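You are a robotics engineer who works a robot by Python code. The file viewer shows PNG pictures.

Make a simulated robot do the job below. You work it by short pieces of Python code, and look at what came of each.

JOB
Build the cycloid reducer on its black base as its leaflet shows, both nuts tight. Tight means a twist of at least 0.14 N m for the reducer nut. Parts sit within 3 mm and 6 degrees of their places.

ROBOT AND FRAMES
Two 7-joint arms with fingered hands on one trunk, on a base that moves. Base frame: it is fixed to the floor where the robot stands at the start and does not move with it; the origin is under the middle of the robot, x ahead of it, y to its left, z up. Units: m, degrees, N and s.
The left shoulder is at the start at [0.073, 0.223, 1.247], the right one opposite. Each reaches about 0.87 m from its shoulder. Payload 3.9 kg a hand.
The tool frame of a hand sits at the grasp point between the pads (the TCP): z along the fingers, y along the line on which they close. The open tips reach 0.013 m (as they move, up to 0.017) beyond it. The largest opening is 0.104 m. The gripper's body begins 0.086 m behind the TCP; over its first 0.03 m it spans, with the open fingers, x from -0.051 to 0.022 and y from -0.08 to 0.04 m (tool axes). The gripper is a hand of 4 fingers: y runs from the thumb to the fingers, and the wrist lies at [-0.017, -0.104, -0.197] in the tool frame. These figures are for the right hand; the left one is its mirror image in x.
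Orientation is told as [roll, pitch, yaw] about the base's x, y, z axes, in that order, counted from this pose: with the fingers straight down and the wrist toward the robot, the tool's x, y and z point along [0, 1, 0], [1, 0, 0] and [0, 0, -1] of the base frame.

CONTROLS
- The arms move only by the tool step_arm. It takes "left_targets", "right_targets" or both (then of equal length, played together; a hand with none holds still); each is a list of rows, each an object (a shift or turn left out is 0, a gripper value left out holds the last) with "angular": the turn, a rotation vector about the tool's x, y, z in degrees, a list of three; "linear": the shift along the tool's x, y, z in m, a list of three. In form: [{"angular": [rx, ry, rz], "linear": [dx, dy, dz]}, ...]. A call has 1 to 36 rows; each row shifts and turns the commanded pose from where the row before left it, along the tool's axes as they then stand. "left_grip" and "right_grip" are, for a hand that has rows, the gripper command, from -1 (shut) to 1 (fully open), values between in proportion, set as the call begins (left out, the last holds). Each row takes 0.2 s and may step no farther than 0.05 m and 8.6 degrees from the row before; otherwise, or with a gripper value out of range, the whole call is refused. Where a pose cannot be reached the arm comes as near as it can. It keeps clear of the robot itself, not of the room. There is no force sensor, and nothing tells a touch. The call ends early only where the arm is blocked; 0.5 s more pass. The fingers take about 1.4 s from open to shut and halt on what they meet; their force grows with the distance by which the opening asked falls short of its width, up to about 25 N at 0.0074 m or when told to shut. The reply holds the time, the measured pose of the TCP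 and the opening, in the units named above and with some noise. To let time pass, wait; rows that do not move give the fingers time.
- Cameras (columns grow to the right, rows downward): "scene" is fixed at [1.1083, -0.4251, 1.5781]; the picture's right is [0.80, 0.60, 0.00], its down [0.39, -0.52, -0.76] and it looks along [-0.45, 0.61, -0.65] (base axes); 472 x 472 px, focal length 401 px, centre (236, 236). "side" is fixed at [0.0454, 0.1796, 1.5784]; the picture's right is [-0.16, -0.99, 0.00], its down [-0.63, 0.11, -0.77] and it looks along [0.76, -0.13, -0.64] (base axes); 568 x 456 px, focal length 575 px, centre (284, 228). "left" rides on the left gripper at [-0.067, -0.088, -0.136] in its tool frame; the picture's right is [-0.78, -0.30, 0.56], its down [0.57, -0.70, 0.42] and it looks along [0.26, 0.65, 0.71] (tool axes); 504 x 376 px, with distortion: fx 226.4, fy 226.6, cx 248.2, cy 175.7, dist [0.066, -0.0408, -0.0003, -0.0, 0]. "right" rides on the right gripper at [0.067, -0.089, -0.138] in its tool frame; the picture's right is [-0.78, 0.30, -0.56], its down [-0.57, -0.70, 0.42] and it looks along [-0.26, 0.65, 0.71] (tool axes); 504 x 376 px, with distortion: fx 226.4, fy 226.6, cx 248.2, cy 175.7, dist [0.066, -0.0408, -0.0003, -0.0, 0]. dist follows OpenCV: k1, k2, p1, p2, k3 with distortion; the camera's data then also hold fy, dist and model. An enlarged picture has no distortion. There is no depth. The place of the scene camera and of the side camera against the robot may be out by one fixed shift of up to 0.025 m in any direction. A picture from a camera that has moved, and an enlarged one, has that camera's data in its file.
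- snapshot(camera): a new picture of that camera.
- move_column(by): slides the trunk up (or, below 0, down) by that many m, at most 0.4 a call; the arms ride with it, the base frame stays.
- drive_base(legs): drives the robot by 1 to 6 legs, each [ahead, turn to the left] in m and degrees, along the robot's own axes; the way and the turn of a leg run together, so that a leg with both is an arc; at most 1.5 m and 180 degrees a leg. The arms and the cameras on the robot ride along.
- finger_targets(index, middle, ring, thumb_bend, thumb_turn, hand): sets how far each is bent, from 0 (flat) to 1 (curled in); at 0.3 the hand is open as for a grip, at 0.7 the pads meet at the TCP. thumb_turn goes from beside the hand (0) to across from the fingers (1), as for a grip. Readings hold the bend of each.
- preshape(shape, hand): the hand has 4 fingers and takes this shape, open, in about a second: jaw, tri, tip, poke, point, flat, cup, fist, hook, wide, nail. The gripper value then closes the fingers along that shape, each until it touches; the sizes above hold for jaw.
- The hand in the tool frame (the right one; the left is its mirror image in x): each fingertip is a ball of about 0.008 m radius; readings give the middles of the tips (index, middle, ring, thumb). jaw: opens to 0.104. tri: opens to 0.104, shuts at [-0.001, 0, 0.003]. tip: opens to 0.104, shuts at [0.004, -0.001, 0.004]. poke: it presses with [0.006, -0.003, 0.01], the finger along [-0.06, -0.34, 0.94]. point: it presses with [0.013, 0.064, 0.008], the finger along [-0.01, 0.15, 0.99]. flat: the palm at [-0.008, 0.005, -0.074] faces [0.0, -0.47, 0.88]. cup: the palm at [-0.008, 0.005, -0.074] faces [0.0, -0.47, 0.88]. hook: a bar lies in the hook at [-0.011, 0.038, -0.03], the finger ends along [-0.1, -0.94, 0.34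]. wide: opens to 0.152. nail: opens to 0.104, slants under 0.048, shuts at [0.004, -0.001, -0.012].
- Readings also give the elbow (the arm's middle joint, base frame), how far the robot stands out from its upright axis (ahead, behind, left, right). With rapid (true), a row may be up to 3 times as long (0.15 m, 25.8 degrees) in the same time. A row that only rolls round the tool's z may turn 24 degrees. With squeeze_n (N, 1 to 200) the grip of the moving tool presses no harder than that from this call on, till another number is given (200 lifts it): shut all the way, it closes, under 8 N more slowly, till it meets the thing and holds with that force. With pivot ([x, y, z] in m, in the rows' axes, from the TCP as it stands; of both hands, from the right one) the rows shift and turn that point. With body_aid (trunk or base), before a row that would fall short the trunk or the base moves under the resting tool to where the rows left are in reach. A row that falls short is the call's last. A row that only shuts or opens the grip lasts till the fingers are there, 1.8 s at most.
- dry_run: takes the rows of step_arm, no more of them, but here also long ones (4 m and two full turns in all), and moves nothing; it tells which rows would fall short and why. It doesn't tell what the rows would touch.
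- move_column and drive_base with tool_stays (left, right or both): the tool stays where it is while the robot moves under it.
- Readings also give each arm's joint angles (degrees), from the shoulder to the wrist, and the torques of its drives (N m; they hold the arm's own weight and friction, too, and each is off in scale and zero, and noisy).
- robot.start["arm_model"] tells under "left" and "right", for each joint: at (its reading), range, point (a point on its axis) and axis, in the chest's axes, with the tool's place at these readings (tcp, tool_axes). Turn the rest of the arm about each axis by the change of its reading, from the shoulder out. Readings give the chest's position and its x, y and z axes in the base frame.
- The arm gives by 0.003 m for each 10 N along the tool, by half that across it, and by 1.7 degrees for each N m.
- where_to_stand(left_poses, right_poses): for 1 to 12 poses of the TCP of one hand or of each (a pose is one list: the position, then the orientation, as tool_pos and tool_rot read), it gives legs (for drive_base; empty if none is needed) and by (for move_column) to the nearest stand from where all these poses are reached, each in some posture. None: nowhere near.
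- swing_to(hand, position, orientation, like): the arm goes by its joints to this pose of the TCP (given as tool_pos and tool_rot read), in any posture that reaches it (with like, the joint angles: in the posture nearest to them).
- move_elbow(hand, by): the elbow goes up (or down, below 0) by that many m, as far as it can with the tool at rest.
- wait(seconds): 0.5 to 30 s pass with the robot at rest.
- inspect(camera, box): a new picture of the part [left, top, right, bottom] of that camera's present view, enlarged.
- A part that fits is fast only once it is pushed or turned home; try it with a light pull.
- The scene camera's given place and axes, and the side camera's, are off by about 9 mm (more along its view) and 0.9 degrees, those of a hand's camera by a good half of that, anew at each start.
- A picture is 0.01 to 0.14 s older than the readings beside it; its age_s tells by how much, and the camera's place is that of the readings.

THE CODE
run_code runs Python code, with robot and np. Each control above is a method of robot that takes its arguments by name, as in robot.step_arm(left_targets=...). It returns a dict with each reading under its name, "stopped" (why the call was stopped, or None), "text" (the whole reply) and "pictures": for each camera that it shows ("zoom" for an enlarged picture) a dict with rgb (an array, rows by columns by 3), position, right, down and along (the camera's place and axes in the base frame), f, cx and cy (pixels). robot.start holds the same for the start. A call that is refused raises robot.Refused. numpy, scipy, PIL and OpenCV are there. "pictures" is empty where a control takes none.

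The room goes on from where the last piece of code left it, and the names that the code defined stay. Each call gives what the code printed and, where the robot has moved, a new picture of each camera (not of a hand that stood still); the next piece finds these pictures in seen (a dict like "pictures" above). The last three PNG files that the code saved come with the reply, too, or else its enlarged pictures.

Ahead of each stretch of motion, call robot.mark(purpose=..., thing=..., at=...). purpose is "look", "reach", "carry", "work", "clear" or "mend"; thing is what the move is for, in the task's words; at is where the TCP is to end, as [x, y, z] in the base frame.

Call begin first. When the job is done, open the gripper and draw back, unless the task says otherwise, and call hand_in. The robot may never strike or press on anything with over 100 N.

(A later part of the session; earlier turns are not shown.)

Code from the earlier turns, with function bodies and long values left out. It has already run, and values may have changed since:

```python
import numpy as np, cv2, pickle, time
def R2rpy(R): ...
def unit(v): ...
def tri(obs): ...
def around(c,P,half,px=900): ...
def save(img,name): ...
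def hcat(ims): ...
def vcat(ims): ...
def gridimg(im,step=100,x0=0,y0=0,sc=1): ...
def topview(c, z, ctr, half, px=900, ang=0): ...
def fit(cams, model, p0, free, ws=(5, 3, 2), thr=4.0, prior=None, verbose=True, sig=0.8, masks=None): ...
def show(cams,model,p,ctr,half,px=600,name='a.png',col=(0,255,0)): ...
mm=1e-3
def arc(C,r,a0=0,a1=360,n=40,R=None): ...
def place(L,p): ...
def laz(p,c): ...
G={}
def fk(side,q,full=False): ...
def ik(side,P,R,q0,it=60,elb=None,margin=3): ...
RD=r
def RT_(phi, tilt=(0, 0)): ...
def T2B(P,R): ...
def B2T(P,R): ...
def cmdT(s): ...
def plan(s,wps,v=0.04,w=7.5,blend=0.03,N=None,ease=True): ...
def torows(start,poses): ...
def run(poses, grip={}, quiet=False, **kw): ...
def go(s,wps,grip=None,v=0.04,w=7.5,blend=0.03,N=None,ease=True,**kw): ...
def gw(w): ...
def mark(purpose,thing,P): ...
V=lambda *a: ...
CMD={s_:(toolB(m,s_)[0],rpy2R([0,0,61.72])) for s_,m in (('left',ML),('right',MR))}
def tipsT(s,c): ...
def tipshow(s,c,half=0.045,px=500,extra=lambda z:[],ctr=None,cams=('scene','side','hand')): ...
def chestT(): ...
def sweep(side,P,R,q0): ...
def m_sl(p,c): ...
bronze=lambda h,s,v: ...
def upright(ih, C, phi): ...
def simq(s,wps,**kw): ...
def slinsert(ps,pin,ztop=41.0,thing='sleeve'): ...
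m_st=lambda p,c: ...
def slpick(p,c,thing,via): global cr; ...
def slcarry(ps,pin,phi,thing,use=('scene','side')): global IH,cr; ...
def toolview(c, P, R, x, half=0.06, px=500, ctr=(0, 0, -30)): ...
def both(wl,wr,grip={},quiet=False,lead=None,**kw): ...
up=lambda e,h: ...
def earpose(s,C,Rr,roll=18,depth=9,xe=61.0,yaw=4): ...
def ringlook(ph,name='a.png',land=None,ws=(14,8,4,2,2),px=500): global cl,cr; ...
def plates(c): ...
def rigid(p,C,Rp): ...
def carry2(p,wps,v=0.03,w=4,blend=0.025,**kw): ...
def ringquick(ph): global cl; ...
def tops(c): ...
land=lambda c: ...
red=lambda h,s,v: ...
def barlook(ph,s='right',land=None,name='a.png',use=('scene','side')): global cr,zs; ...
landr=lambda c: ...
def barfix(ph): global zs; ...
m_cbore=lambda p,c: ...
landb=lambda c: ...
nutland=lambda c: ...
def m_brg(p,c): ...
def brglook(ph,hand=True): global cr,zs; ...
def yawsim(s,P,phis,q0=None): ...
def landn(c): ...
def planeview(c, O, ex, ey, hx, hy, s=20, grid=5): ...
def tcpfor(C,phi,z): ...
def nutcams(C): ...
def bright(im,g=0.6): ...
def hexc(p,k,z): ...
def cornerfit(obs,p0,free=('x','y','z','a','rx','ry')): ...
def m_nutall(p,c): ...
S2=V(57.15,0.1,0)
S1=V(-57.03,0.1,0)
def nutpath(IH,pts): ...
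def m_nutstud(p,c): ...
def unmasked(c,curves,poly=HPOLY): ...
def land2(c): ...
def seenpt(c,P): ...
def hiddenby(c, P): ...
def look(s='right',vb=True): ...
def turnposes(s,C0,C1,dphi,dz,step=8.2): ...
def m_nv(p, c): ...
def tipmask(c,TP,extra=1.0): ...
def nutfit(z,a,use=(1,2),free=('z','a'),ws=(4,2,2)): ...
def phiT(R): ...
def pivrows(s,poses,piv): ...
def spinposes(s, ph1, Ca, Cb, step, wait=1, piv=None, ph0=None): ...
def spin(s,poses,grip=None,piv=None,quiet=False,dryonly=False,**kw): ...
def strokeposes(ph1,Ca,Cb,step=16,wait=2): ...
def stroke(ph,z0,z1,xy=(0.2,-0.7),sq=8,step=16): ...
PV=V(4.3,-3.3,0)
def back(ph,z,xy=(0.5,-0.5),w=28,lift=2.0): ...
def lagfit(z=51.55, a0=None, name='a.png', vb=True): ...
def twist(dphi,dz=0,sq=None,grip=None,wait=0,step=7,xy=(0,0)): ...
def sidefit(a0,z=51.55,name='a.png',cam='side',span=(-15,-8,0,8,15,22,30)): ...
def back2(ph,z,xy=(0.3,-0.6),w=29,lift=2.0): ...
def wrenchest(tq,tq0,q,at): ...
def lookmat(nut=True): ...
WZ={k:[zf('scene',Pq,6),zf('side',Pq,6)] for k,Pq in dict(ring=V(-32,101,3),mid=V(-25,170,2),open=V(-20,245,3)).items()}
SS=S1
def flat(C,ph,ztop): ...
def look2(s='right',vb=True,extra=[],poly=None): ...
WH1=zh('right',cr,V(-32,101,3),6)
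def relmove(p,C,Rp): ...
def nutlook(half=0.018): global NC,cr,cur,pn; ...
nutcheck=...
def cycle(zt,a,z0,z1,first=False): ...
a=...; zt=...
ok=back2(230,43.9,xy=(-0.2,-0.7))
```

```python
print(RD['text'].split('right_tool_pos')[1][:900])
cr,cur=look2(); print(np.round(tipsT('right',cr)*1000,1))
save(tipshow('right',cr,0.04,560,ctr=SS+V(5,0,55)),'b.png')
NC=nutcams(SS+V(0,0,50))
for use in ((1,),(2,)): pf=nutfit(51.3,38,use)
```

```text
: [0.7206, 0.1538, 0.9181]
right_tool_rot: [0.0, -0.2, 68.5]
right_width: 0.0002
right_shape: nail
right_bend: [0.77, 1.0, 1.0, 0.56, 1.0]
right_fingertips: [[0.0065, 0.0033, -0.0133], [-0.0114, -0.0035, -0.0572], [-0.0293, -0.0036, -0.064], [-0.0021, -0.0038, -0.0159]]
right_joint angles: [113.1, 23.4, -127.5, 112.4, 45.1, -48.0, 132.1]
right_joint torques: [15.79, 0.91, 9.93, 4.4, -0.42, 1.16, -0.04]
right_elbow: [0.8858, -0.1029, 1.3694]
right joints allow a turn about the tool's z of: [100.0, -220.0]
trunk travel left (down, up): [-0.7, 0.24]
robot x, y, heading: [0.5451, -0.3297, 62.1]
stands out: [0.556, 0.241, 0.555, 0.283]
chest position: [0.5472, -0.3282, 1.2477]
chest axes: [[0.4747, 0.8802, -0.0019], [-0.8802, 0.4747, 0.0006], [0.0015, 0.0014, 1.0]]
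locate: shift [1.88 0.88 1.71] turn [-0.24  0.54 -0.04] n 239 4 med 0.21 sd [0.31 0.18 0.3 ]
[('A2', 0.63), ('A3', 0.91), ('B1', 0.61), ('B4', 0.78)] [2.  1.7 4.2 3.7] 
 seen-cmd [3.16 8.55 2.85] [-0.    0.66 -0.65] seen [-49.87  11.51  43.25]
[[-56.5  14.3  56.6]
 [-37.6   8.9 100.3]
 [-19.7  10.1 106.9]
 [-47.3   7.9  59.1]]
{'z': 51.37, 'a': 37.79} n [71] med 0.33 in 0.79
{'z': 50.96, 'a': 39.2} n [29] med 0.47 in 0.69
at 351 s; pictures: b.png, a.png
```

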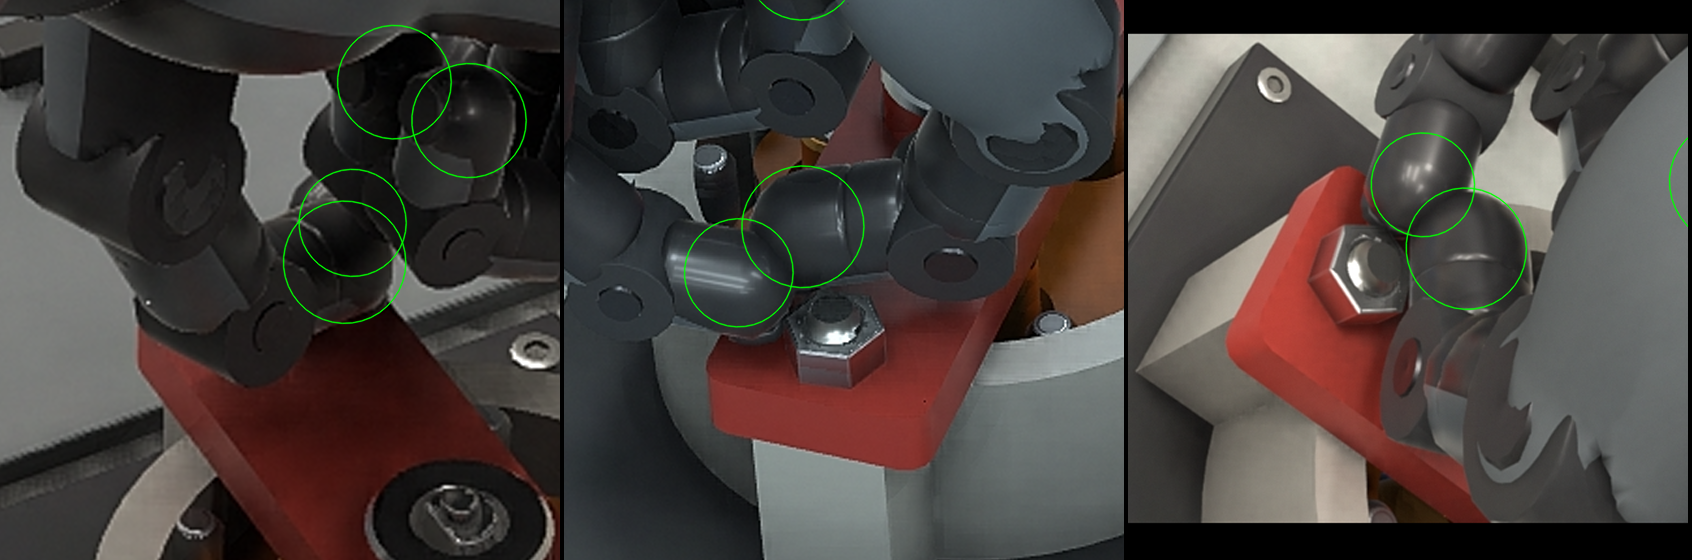

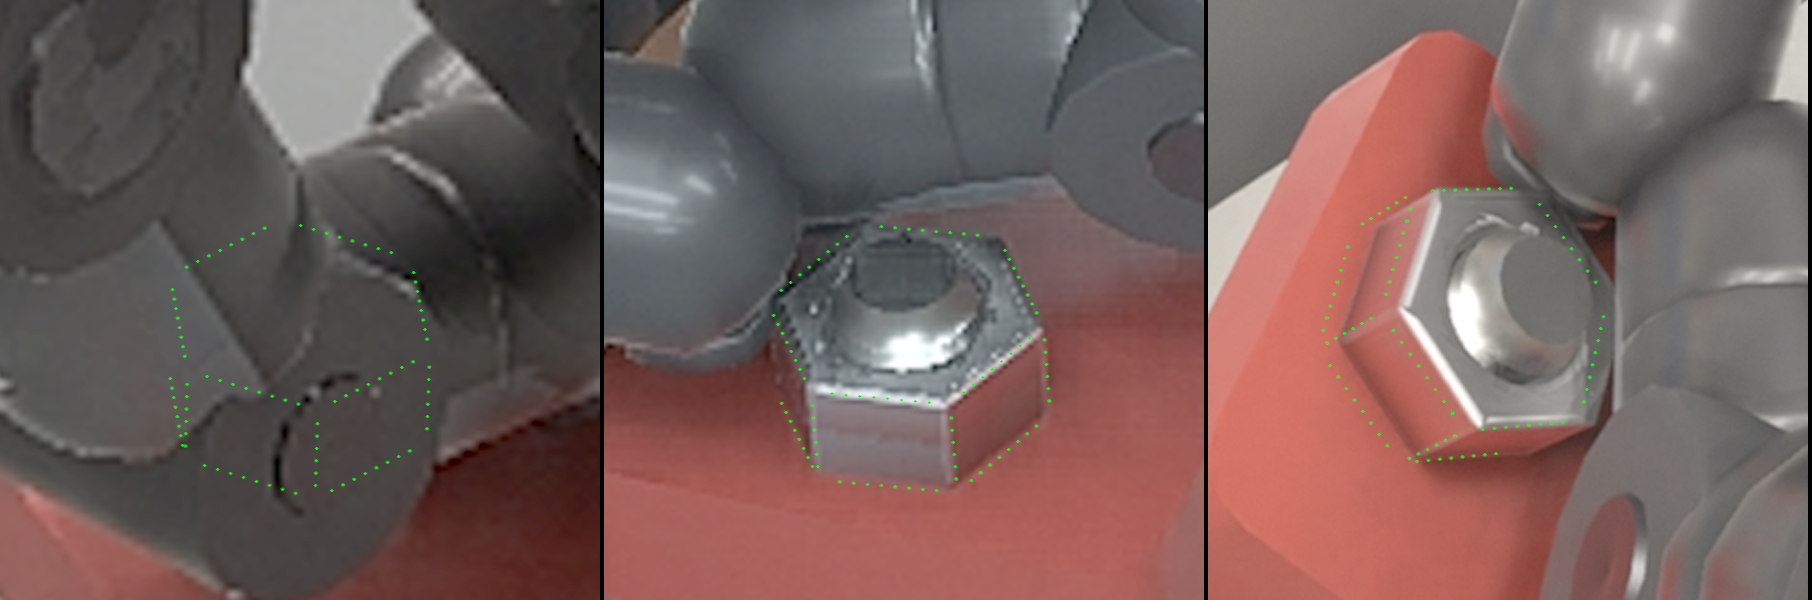

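```python
P,R=cmdT('right')
Pe=SS+V(-0.3,-1.2,44.2)-RT_(114.5)@PV
mark('mend','nut',Pe)
pre=[T2B(P+V(2.0,6.0,3.0),R),T2B(P+V(3.0,8.0,8.0),R)]
run({'right':pre+[T2B(P+V(3,8,14),RT_(97))]},quiet=True)
go('right',[(Pe+V(1,3,15),RT_(106)),(Pe+V(0,0,10),RT_(113)),(Pe,RT_(114.5))],grip=gw(28),v=0.005,w=5,blend=0.004,squeeze_n=10)
cr,cur=look2(); print(np.round(tipsT('right',cr)*1000,1)); NC=nutcams(SS+V(0,0,50))
for use in ((1,),(2,)): pf=nutfit(51.3,38,use)
```

```text
right t 354.6 stopped None cmdT [-54.8   3.7  44.2] read-cmd [-0.5  1.   0.5] [-0.06  0.05 -0.48] w 0.0281 q [111.3, 28.5, -129.9, 112.2, 30.6, -35.3, 122.3]
   tips [[10.1, 21.7, -12.1], [-10.4, -4.0, -46.0], [-30.1, -7.1, -54.0], [-0.1, -22.1, -12.4]] bend [0.71, 0.93, 0.95, 0.5, 1.0] tq [19.15, 4.73, 8.1, -3.83, -0.43, -0.13, 0.08]
locate: shift [0.11 0.53 1.69] turn [-0.18 -0.05 -0.  ] n 294 3 med 0.21 sd [0.06 0.1  0.21]
[('A2', 0.69), ('A4', 0.78), ('B1', 0.53)] [0.9 1.3 3.7] 
 seen-cmd [-0.96  1.39  1.7 ] [-0.11  0.13 -0.25] seen [-55.74   5.07  45.9 ]
[[-73.8  20.7  58. ]
 [-44.5   5.8  91.9]
 [-25.3  11.1  99.8]
 [-46.5 -15.   58.3]]
{'z': 50.97, 'a': 37.54} n [85] med 0.42 in 0.69
{'z': 52.28, 'a': 38.98} n [57] med 0.69 in 0.56
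at 355 s; pictures: scene, right, side, a.png
```

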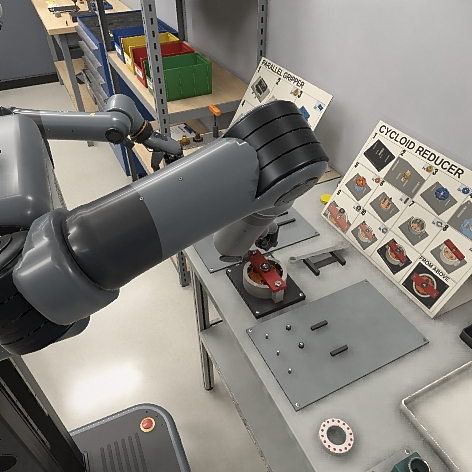

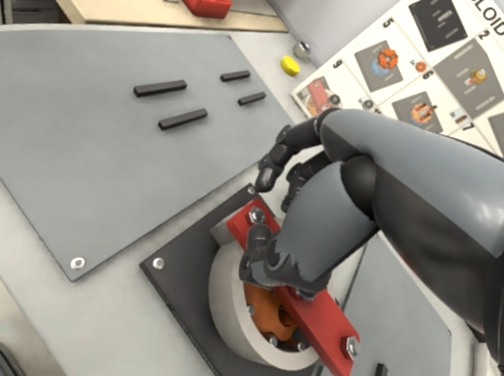

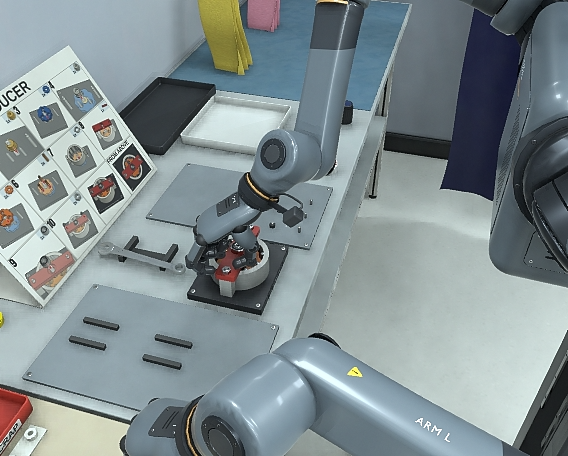

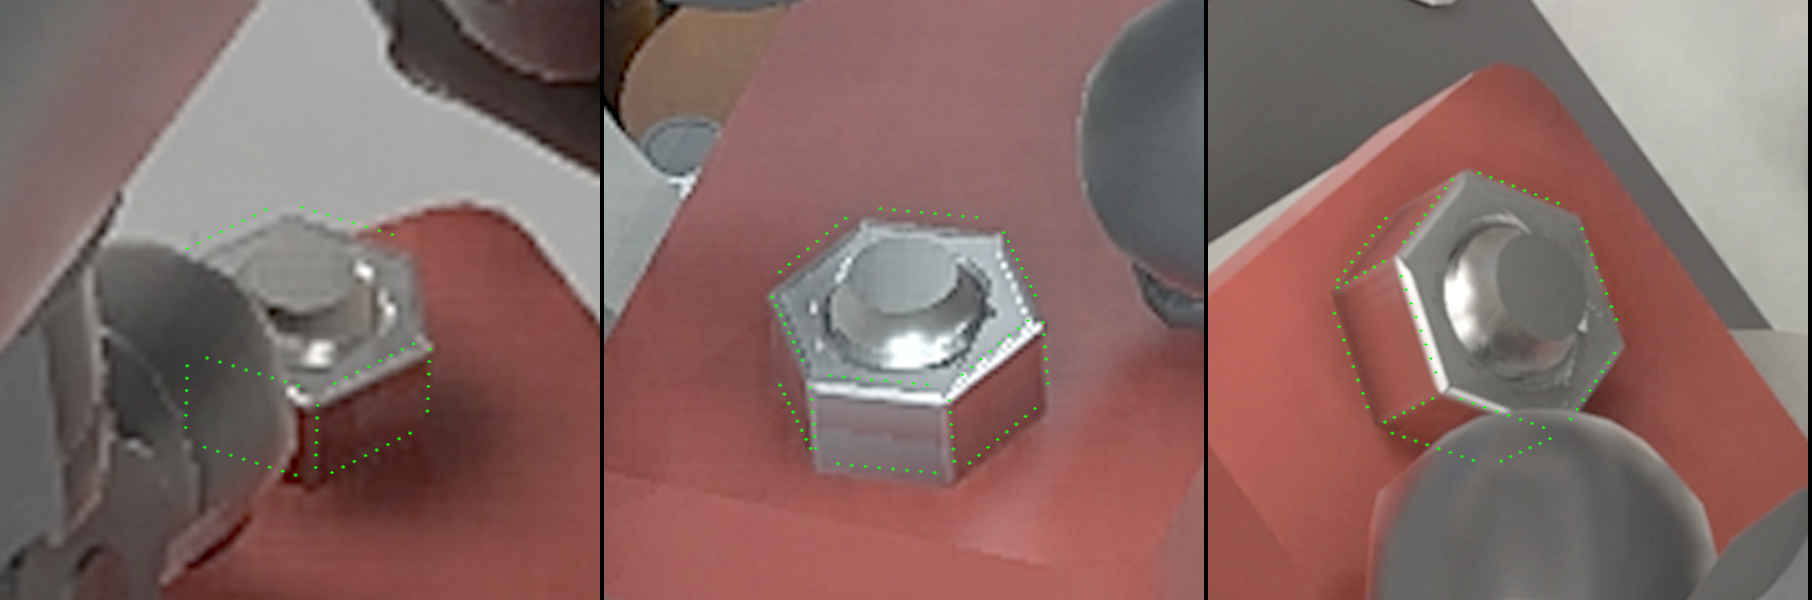

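```python
P,R=cmdT('right'); P=P+V(0.6,-0.3,-1.0)
mark('work','nut',P)
spin('right',[T2B(P,R)]*3,grip=-1,squeeze_n=10,quiet=True)
twist(-40,dz=-1.5)
p=sidefit(-2,z=51.15,span=(0,4,8,15,22,30,40))
```

```text
right t 357.3 stopped None cmdT [-51.7   0.6  41.7] read-cmd [2.  0.9 2.8] [-0.16  0.2  -0.38] w 0.0071 q [112.7, 18.3, -122.4, 110.1, 61.0, -60.2, 140.9]
   tips [[8.4, 9.6, -10.8], [-10.9, -2.9, -56.7], [-29.6, -5.5, -64.2], [-1.5, -15.2, -13.6]] bend [0.75, 1.0, 1.0, 0.5, 1.0] tq [16.78, 4.28, 7.69, -2.63, -0.55, 0.09, 0.08]
phi 74.5 nut a 18.7 z 51.24 lag 20.7 [(47, 18.7), (44, 22.3), (43, 22.5), (42, 18.3)]
at 357 s; pictures: scene, right, side, a.png
```

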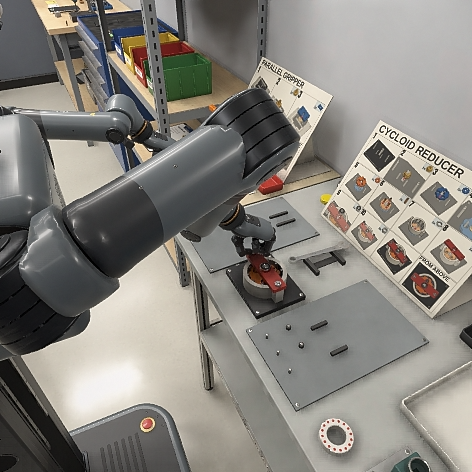

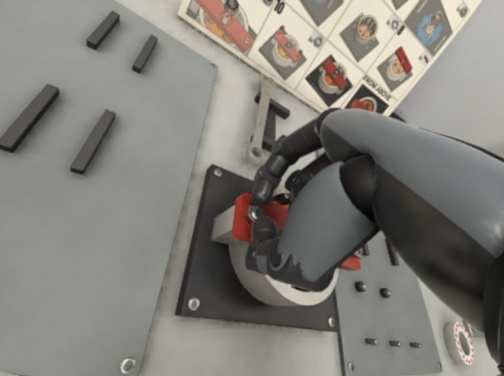

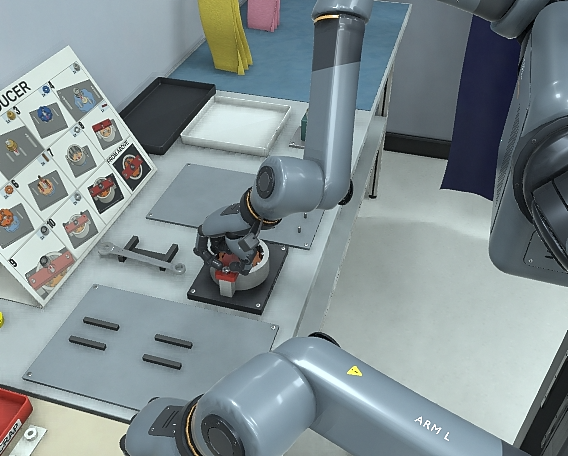

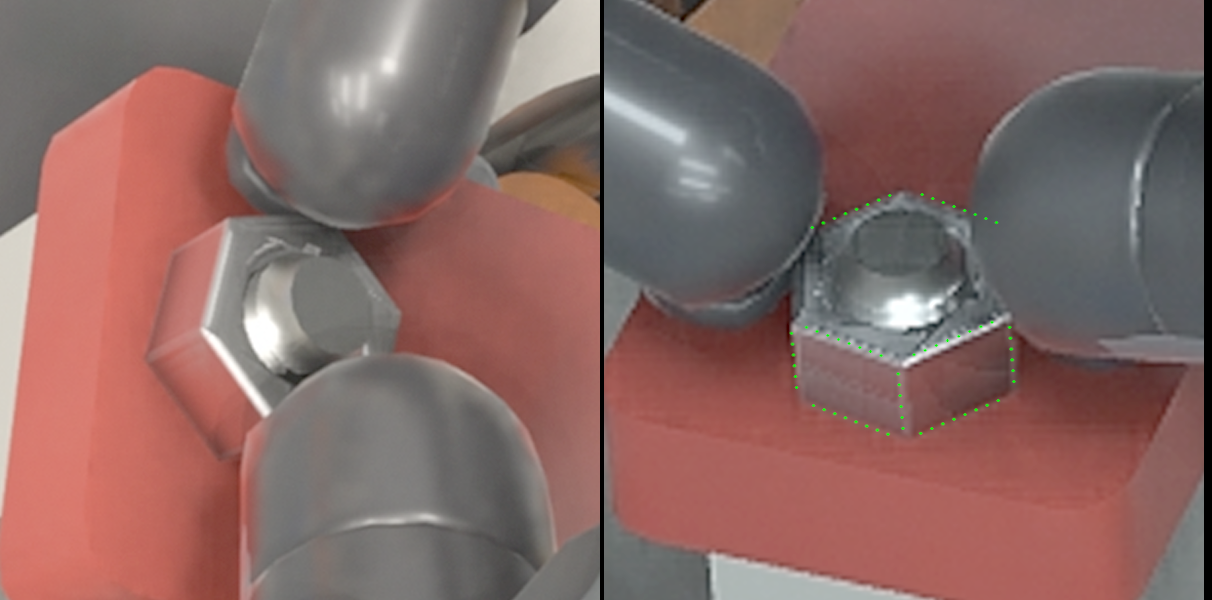

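```python
G['n2a']=20.5
im=[]
for k,Pq in (('open',V(-20,245,3)),):
    im.append(hcat([gridimg(bright(around(c,Pq,0.024,800).img,0.9),50) for c in WZ[k]]))
save(vcat(im),'a.png')
save(hcat([gridimg(bright(around(c,V(-15,170,-3),0.062,900).img,0.8),50) for c in WZ['mid']]),'b.png')
save(hcat([bright(topview(c,0.003,V(-20,245,0),0.024,800),0.9) for c in WZ['open']]),'c.png')
```

```text
at 357 s; pictures: a.png, b.png, c.png
```

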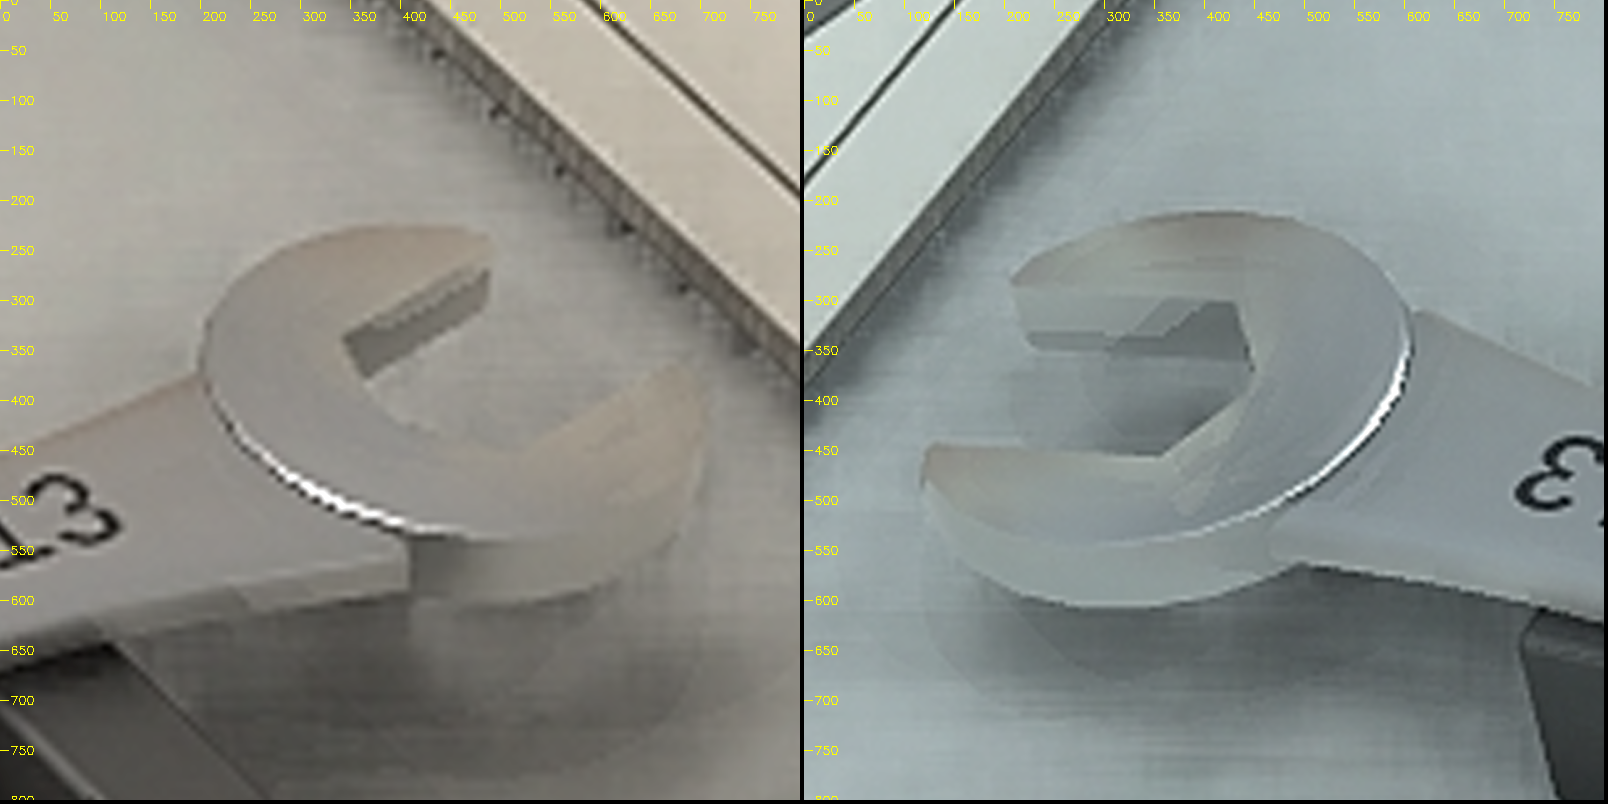

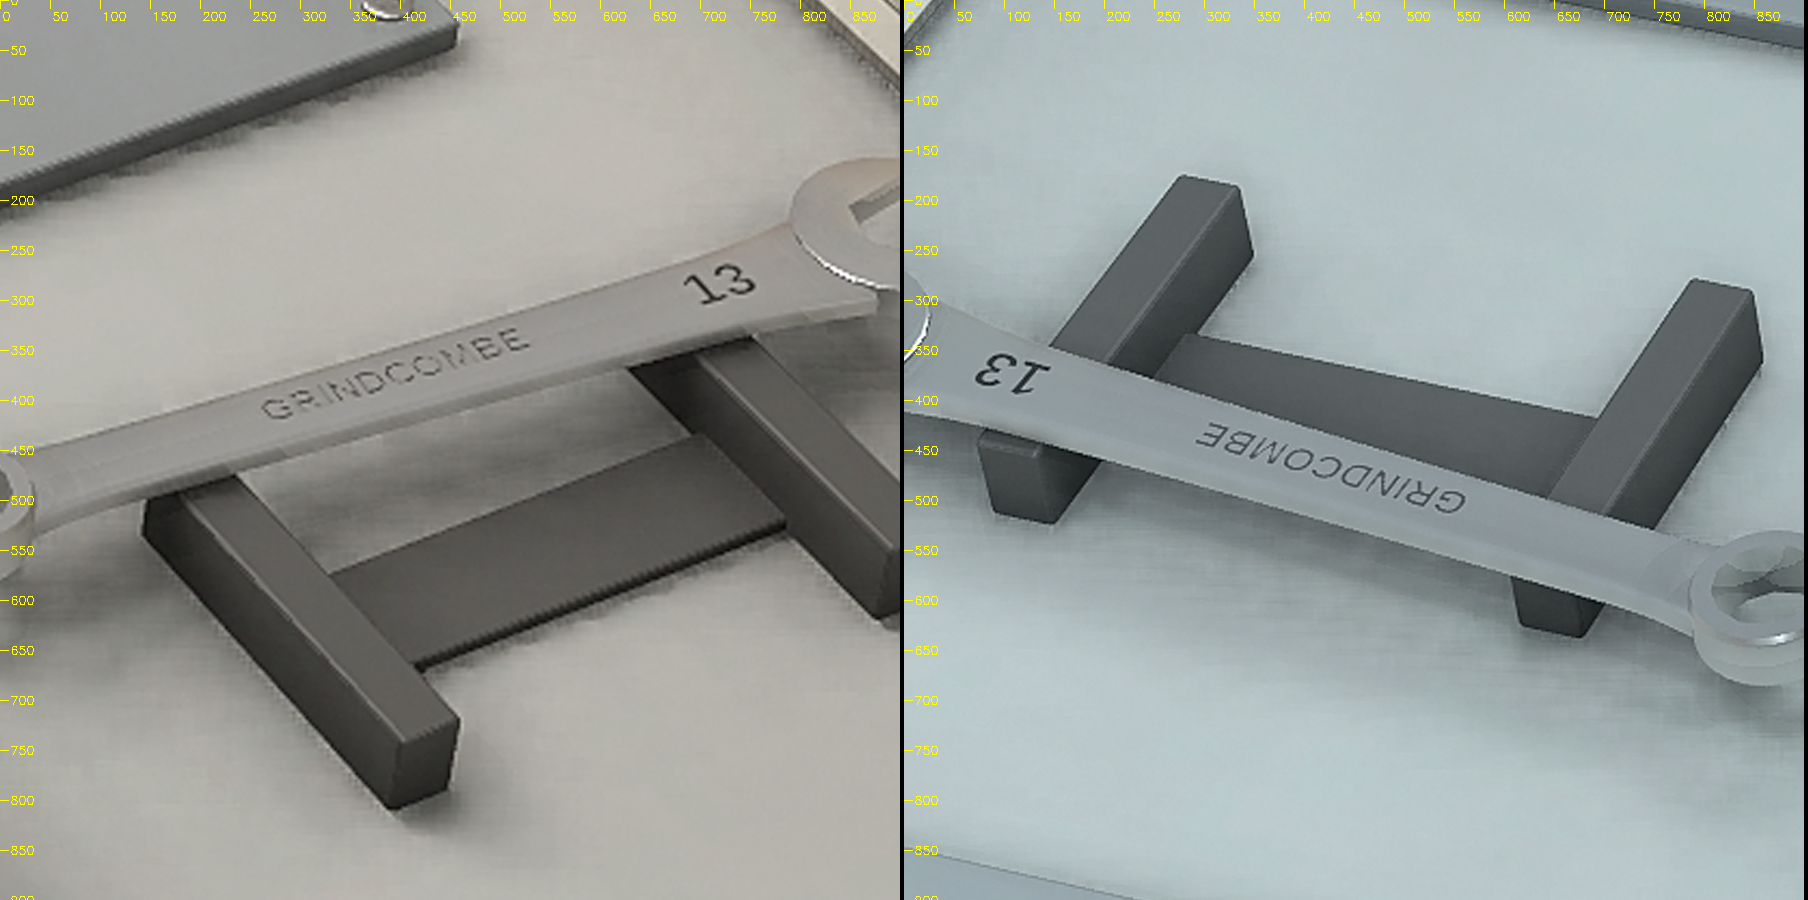

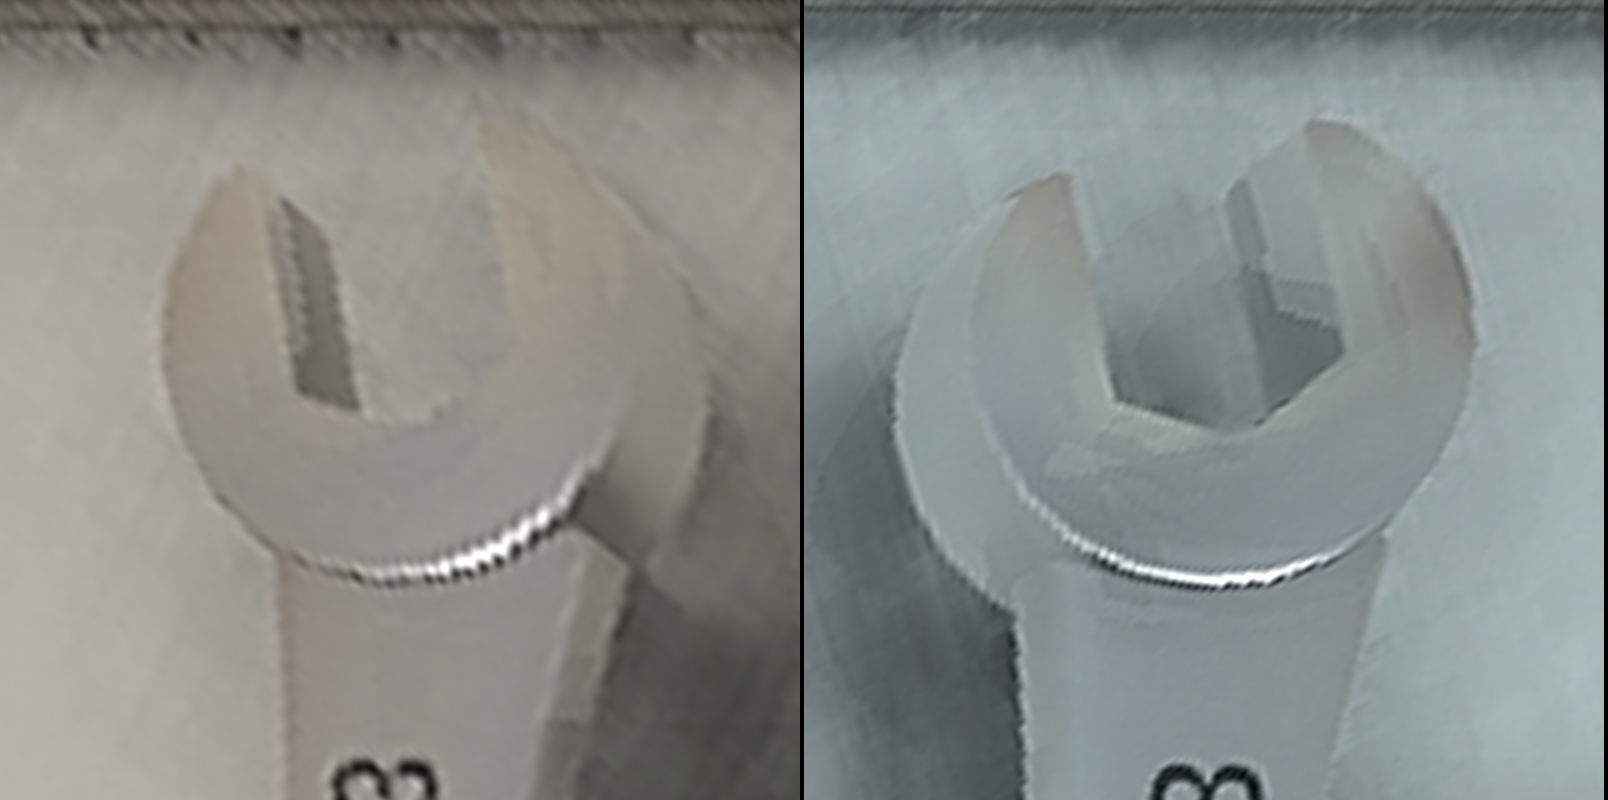

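```python
zo=[around(c,V(-20,245,3),0.024,800) for c in WZ['open']]; zm=[around(c,V(-15,170,-3),0.062,900) for c in WZ['mid']]
def tr(z,a,b,nm): P,e=tri([(z[0],a),(z[1],b)]); print(nm,np.round(P*1000,2),np.round(e*1000,2)); return P
JL=tr(zo,(490,238),(127,444),'left tip'); TL=tr(zo,(342,337),(356,457),'left throat'); JR=tr(zo,(690,362),(208,283),'right tip'); TR=tr(zo,(520,448),(432,302),'right throat')
tr(zm,(398,742),(848,291),'rail top front'); tr(zm,(460,716),(790,280),'rail top back'); tr(zm,(393,810),(860,362),'rail bottom'); tr(zm,(785,518),(283,334),'strip back')
tr(zm,(688,292),(140,368),'1 of 13'); tr(zm,(265,410),(555,503),'G')
for z in (2.0,2.5,3.0):
    print(z,[np.round(zo[1].onz(np.array(u,float),z*mm)*1000,1)[:2] for u in ((127,444),(356,457),(208,283),(432,302))],[np.round(zo[0].onz(np.array(u,float),z*mm)*1000,1)[:2] for u in ((490,238),(342,337),(690,362),(520,448))])
# bottom edge of the right jaw's inner face, seen from the side
for u in ((224,348),(445,362)):
    d=zo[1].ray(np.array(u,float)); n=unit(np.cross(JR-TR,[0,0,1])); print('jaw bottom',np.round((zo[1].pos+d*((TR-zo[1].pos)@n)/(d@n))*1000,2))
def m_wring(p,c):
    a=laz(p,c); return place([arc([0,0,0],p['ri'],n=40),arc([0,0,-0.4],p['ro'],a+100,a+260,24),arc([0,0,-p['h']+0.4],p['ro'],a-70,a+70,24)],p)
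pr=fit(WZ['ring']+[WH1],m_wring,dict(x=-32.2,y=101,z=4.5,ri=7.25,ro=10.7,h=9),['x','y','z','ri','ro','h'],ws=(6,3,2),thr=2)
save(show(WZ['ring']+[WH1],m_wring,pr,V(-32,102,1),0.02,600,None),'a.png')
```

```text
left tip [-28.74 258.25   3.71] [0.14 0.14]
left throat [-25.66 244.78   3.48] [0.19 0.19]
right tip [-14.16 261.53   3.69] [0.41 0.41]
right throat [-12.28 247.33   4.06] [0.37 0.37]
rail top front [ 29.28 130.16  -1.3 ] [0.14 0.14]
rail top back [ 29.3  139.52  -1.16] [0.38 0.38]
rail bottom [ 29.58 130.62 -14.64] [0.42 0.42]
strip back [  9.43 210.07 -12.4 ] [0.08 0.08]
1 of 13 [-19.98 212.79   5.23] [0.42 0.42]
G [-27.31 146.96   4.01] [0.06 0.06]
2.0 [array([-27.2, 259.4]), array([-24.4, 245.7]), array([-12.8, 262.3]), array([-10.5, 248.4])] [array([-30.2, 259.9]), array([-27. , 246.3]), array([-15.7, 263.5]), array([-14.1, 249.6])]
2.5 [array([-27.7, 259. ]), array([-24.9, 245.3]), array([-13.3, 261.9]), array([-11. , 248.1])] [array([-29.8, 259.5]), array([-26.6, 245.9]), array([-15.3, 263.1]), array([-13.7, 249.1])]
3.0 [array([-28.2, 258.6]), array([-25.3, 244.9]), array([-13.8, 261.5]), array([-11.5, 247.7])] [array([-29.4, 259. ]), array([-26.2, 245.4]), array([-14.9, 262.7]), array([-13.3, 248.7])]
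jaw bottom [-14.14 261.34  -1.88]
jaw bottom [-12.26 247.24  -1.07]
{'x': -31.75, 'y': 99.71, 'z': 5.54, 'ri': 7.1, 'ro': 10.63, 'h': 8.62} n [88, 74, 57] med 0.43 in 0.76
at 357 s; pictures: a.png
```

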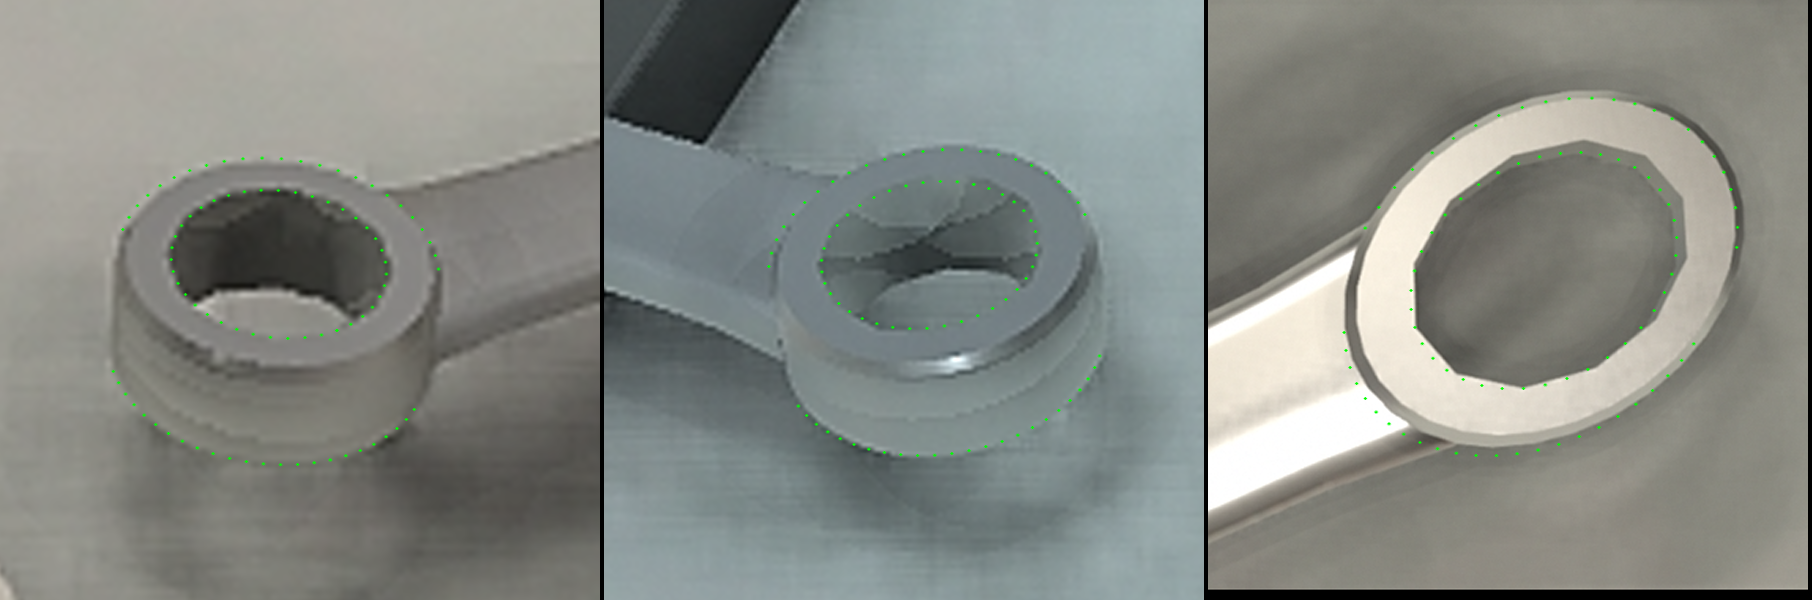

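```python
WN=V(-19.9,251.0,1.1); WPSI=265.5
def wgrip(N,psi,s=73,dz=3.6):
    return np.array(N)+V(s*np.cos(np.radians(psi)),s*np.sin(np.radians(psi)),dz),RT_(psi-90)
def posts(P,R,dc=(0,0,0),n=40):
    cp,cR=chestT(); cp=cp+V(*dc); rng=np.random.default_rng(0); out=[]
    for k in range(n):
        q0=np.array([40,20,-50,90,50,-80,-20.])+rng.normal(size=7)*[25,15,30,20,40,25,40]
        q,e=ik('right',cR.T@(P-cp),cR.T@R,q0)
        if e<1e-3:
            W=fk('right',q,True)[2]@cR.T+cp; out.append((round(W[3][2]*1000),np.round(q).astype(int).tolist()))
    out.sort(); return out[::max(1,len(out)//5)]
P,R=wgrip(WN,WPSI); print(P)
for dc in ((0,0,0),(0,0,-60),(0,0,-120),(0,70,0)): print(dc,posts(P,R,dc))
for nm,S,psis in (('S1',S1,(305.5,260,220,180)),('S2',S2,(333,290,250,225))):
    for psi in psis: print(nm,psi,posts(*wgrip(S+V(0,0,48.5),psi),n=20)[:3])
print(robot.where_to_stand(right_poses=[list(map(float,T2B(P,R)[0]))+list(map(float,R2rpy(T2B(P,R)[1])))]))
```

```text
[-0.0256  0.1782  0.0047]
(0, 0, 0) []
(0, 0, -60) [(228, [69, -1, -17, 34, 58, -77, -63]), (230, [69, -3, -9, 32, 51, -79, -65]), (234, [70, -6, 0, 30, 42, -80, -67]), (239, [71, 7, -39, 37, 80, -71, -59]), (253, [74, 11, -52, 38, 93, -67, -58])]
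(0, 0, -120) [(170, [69, -3, -6, 42, 48, -87, -59]), (173, [69, 3, -20, 44, 61, -83, -55]), (177, [70, 6, -26, 45, 68, -81, -54]), (189, [72, 11, -37, 46, 79, -77, -52]), (209, [76, 16, -50, 47, 93, -71, -51])]
(0, 70, 0) [(181, [43, -9, -8, 63, 36, -86, -61]), (184, [44, 2, -23, 65, 51, -80, -53]), (195, [47, 8, -32, 67, 61, -75, -50]), (219, [52, 16, -45, 68, 73, -68, -46]), (253, [59, 23, -58, 69, 86, -59, -44])]
S1 305.5 [(137, [30, 7, -30, 100, 64, -109, -66]), (162, [36, 17, -37, 102, 75, -100, -62]), (190, [41, 25, -44, 102, 83, -92, -60])]
S1 260 [(100, [11, -8, -34, 112, 25, -96, -35]), (122, [24, 14, -44, 115, 42, -83, -18]), (153, [31, 24, -51, 116, 49, -75, -10])]
S1 220 [(102, [11, -10, -47, 105, -4, -83, 7]), (109, [4, -19, -43, 104, -11, -82, -2]), (119, [25, 7, -55, 109, 10, -81, 27])]
S1 180 [(127, [24, -14, -51, 87, -21, -90, 54]), (128, [19, -20, -47, 85, -28, -87, 48]), (134, [30, -8, -55, 89, -12, -92, 61])]
S2 333 [(214, [43, 33, -38, 95, 92, -112, -94]), (215, [43, 33, -38, 95, 92, -112, -94]), (225, [45, 35, -41, 95, 95, -109, -94])]
S2 290 [(115, [18, 15, -19, 114, 63, -110, -60]), (141, [22, 27, -26, 115, 73, -100, -56]), (186, [28, 40, -35, 116, 83, -87, -54])]
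S2 250 [(89, [4, -3, -24, 123, 25, -99, -37]), (114, [13, 23, -34, 126, 43, -85, -18]), (155, [20, 36, -41, 127, 50, -74, -9])]
S2 225 [(92, [8, 9, -38, 123, 14, -85, 0]), (103, [12, 17, -41, 124, 19, -82, 7]), (132, [19, 28, -47, 125, 25, -77, 18])]
{'stopped': None, 'text': 'legs: [[0.15, 0.0]]\nby: 0.0', 'legs': [[0.15, 0.0]], 'by': 0.0, 'pictures': {}}
at 357 s; pictures: scene, side
```

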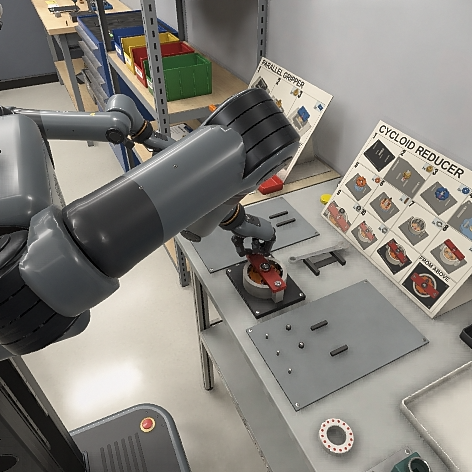

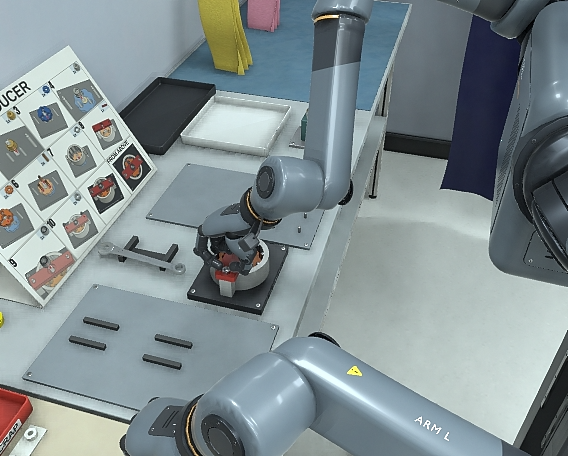

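```python
def wgripL(N,psi,s=73,dz=3.6):
    return np.array(N)+V(s*np.cos(np.radians(psi)),s*np.sin(np.radians(psi)),dz),RT_(psi+90)
def simpath(s,wps,q0=None,start=None,every=4):
    cp,cR=chestT(); q=np.array(RD[s+'_joint angles'] if q0 is None else q0,float); old=CMD[s]
    if start is not None: CMD[s]=T2B(*start)
    pl=plan(s,wps); CMD[s]=old; worst=0
    for i,pr_ in enumerate(pl):
        P,R=B2T(*pr_); q,e=ik(s,cR.T@(P-cp),cR.T@R,q); worst=max(worst,e)
    W=fk(s,q,True)[2]@cR.T+cp
    print('q',np.round(q).astype(int).tolist(),'worst',round(worst*1000,1),'elbow',np.round(W[3]*1000).astype(int),'wrist',np.round(W[5]*1000).astype(int)); return q
print(cmdT('left')[0],RD['left_joint angles'],robot.start['arm_model']['left']['range'])
Pw,Rw=wgripL(WN,WPSI)
q=simpath('left',[(V(-200,60,100),RT_(35)),(Pw+V(0,0,60),Rw),(Pw,Rw)]); last=(Pw,Rw)
for nm,S,psis in (('S2',S2,(333,300,270,240,225)),('S1',S1,(305.5,275,245,215,185))):
    for psi in psis:
        w=wgripL(S+V(0,0,48.5),psi); print(nm,psi,end=' '); q=simpath('left',[w],q,last); last=w
r=robot.dry_run(left_targets=torows(CMD['left'],plan('left',[(V(-200,60,100),RT_(35)),(Pw+V(0,0,60),Rw),(Pw,Rw)]))); print(r['text'][:400])
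save(np.zeros((8,8,3),np.uint8),'a.png')
```

```text
[-0.4  -0.08  0.09] [-45.8, 67.6, 26.1, 135.4, 58.9, -49.8, 17.1] [[-66.0, 170.0], [-23.0, 147.0], [-147.0, 147.0], [2.0, 144.0], [-164.0, 164.0], [-115.0, 115.0], [-172.0, 172.0]]
q [66, 18, -47, 36, 93, -72, -75] worst 0.1 elbow [-213 -129  284] wrist [-128  203  201]
S2 333 q [38, 21, -65, 112, 13, -82, 58] worst 0.1 elbow [-265 -215  166] wrist [  60 -119  249]
S2 300 q [39, 36, -64, 122, 35, -65, 27] worst 0.0 elbow [-333 -213  197] wrist [  -5 -101  249]
S2 270 q [45, 46, -62, 122, 68, -58, -11] worst 0.0 elbow [-369 -199  245] wrist [-47 -56 249]
S2 240 q [51, 46, -59, 111, 96, -69, -53] worst 0.0 elbow [-362 -180  269] wrist [-61   4 249]
S2 225 q [55, 43, -59, 103, 103, -79, -69] worst 0.0 elbow [-345 -167  274] wrist [-56  34 249]
S1 305.5 q [32, 57, -59, 133, 39, -58, 28] worst 0.0 elbow [-425 -260  242] wrist [-109 -106  249]
S1 275 q [41, 68, -59, 131, 78, -49, -17] worst 0.0 elbow [-450 -253  303] wrist [-156  -65  249]
S1 245 q [46, 66, -57, 119, 105, -65, -60] worst 0.0 elbow [-439 -233  312] wrist [-175   -7  249]
S1 215 q [53, 58, -58, 104, 112, -87, -90] worst 0.1 elbow [-404 -197  307] wrist [-163   53  249]
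S1 185 q [61, 47, -63, 91, 108, -105, -116] worst 0.1 elbow [-354 -160  307] wrist [-122   99  249]
every row is in reach
left fingertips at the last pose, as now bent (base frame): [[0.833, 0.272, 0.877], [0.817, 0.304, 0.927], [0.824, 0.322, 0.935], [0.79, 0.307, 0.878]]
at 357 s; pictures: scene, side, a.png
```

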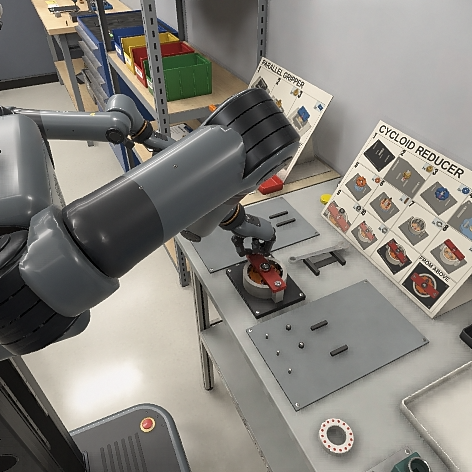

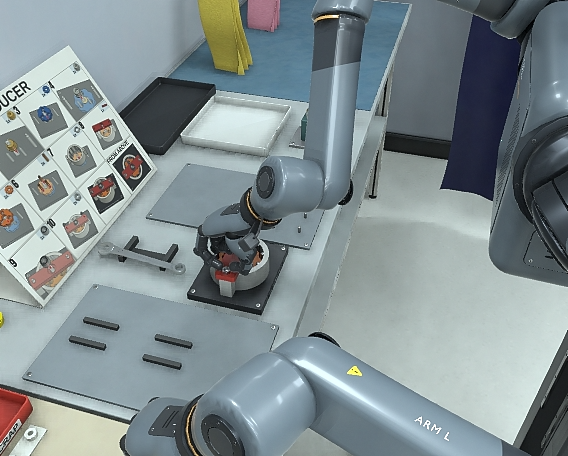

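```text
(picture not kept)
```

```python
mark('reach','wrench',Pw)
r=robot.preshape(shape='tri',hand='left'); RD=r
P,R=cmdT('right')
rel=[T2B(P+V(0,0,3.0),R),T2B(P+V(0,0,4.0),R),T2B(P+V(0,0,6.0),R)]
old=CMD['right']; CMD['right']=rel[-1]
PARK=(V(310,-110,110),RT_(100))
plr=rel+plan('right',[(P+V(0,0,45),R),(V(60,-40,112),RT_(84)),PARK],v=0.035,w=6,blend=0.03); CMD['right']=old
wl=[(V(-220,45,100),RT_(38)),(Pw+V(-15,-8,70),RT_(-2)),(Pw+V(0,0,30),Rw),(Pw+V(0,0,5),Rw)]
pll=[CMD['left']]*2+plan('left',wl,v=0.035,w=6,blend=0.04); print(len(plr),len(pll))
n=max(len(plr),len(pll)); plr2=plr+[plr[-1]]*(n-len(plr)); pll2=pll+[pll[-1]]*(n-len(pll))
rr=robot.dry_run(left_targets=torows(CMD['left'],pll2),right_targets=torows(CMD['right'],plr2))['text']; print(rr[:500])
if rr.startswith('every row'):
    mark('reach','wrench',wl[-1][0])
    run({'right':plr,'left':pll},{'right':gw(34),'left':gw(33)})
save(np.zeros((8,8,3),np.uint8),'a.png')
```

```text
17 20
right hand would fall short: row 14, 15, 16, 17 (row 14: the arm would meet the robot's body; short by 0.004 m and 0.0 degrees; another posture of the arm reaches the last pose; with body_aid the robot looks for a place from which the rows are in reach)
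left fingertips at the last pose, as now bent (base frame): [[0.859, 0.253, 0.883], [0.869, 0.274, 0.881], [0.824, 0.322, 0.94], [0.763, 0.323, 0.885]]
right fingertips at the last pose, as now bent (base frame): [[0.986, -0.102, 0.998], [1.001,
at 358 s; pictures: scene, left, side, a.png
```

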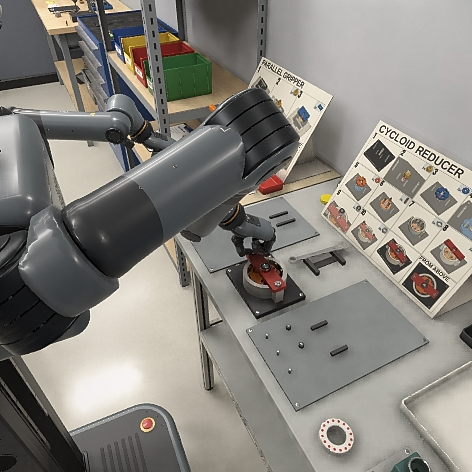

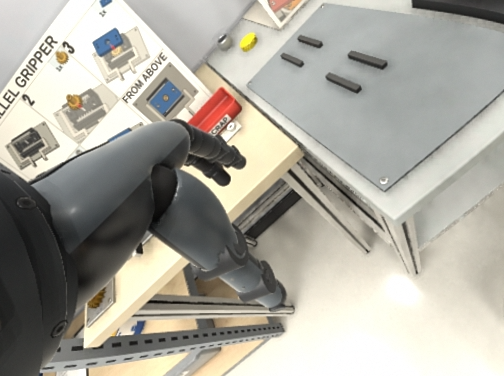

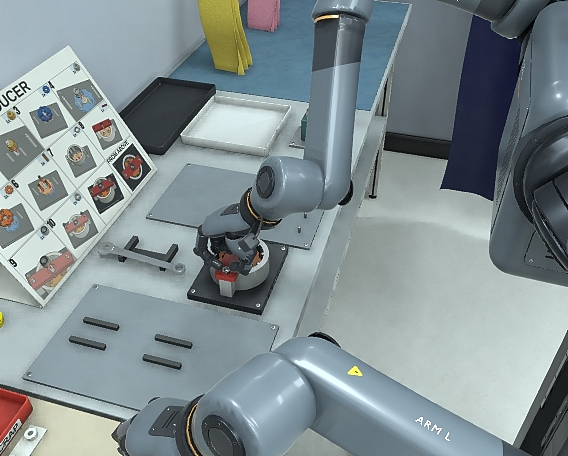

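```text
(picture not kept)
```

```python
P,R=cmdT('right')
for PARK in ((V(320,10,100),RT_(110)),(V(330,50,100),RT_(120)),(V(340,20,100),RT_(140))):
    old=CMD['right']; CMD['right']=rel[-1]
    wr=[(P+V(0,0,45),R),(V(60,0,108),RT_(84)),PARK]
    plr=rel+plan('right',wr,v=0.035,w=6,blend=0.03); CMD['right']=old
    n=max(len(plr),len(pll)); plr2=plr+[plr[-1]]*(n-len(plr)); pll2=pll+[pll[-1]]*(n-len(pll))
    rr=robot.dry_run(left_targets=torows(CMD['left'],pll2),right_targets=torows(CMD['right'],plr2))['text']; print(rr[:200]); simpath('right',wr)
    if rr.startswith('every row'): break
if rr.startswith('every row'):
    mark('reach','wrench',wl[-1][0])
    run({'right':plr,'left':pll},{'right':gw(34),'left':gw(33)})
save(np.zeros((8,8,3),np.uint8),'a.png')
```

```text
every row is in reach
left fingertips at the last pose, as now bent (base frame): [[0.859, 0.253, 0.883], [0.873, 0.272, 0.882], [0.824, 0.322, 0.94], [0.763, 0.323, 0.885]]
right fingertips at the la
q [112, 95, -144, 126, 48, -18, 54] worst 0.0 elbow [ 489 -351  490] wrist [371 -82 297]
right t 364.9 stopped None cmdT [320.  10. 100.] read-cmd [ 0.8 -0.3  2.9] [ 0.14  0.12 -0.28] w 0.0344 q [97.7, 99.4, -125.8, 127.7, 54.8, -22.6, 45.7]
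   tips [[9.4, 24.1, -11.3], [-10.9, -2.5, -45.5], [-30.1, -6.7, -53.2], [0.3, -25.6, -12.7]] bend [0.68, 0.93, 0.95, 0.49, 1.0] tq [13.6, 1.16, 10.32, -1.2, -0.7, 0.44, 0.12]
left t 364.9 stopped None cmdT [-25.6 178.2   9.7] read-cmd [ 0.7 -0.   3.1] [-0.22 -0.03 -0.08] w 0.0304 q [64.8, 18.6, -44.3, 39.4, 90.5, -73.9, -72.6]
   tips [[-9.0, 23.6, 5.5], [11.1, 23.8, 4.0], [29.9, -6.9, -54.3], [0.6, -24.9, 3.4]] bend [0.57, 0.57, 0.95, 0.59, 1.0] tq [25.66, 6.05, 4.57, 4.58, -0.14, 0.19, 0.07]
at 365 s; pictures: scene, right, left, side, a.png
```

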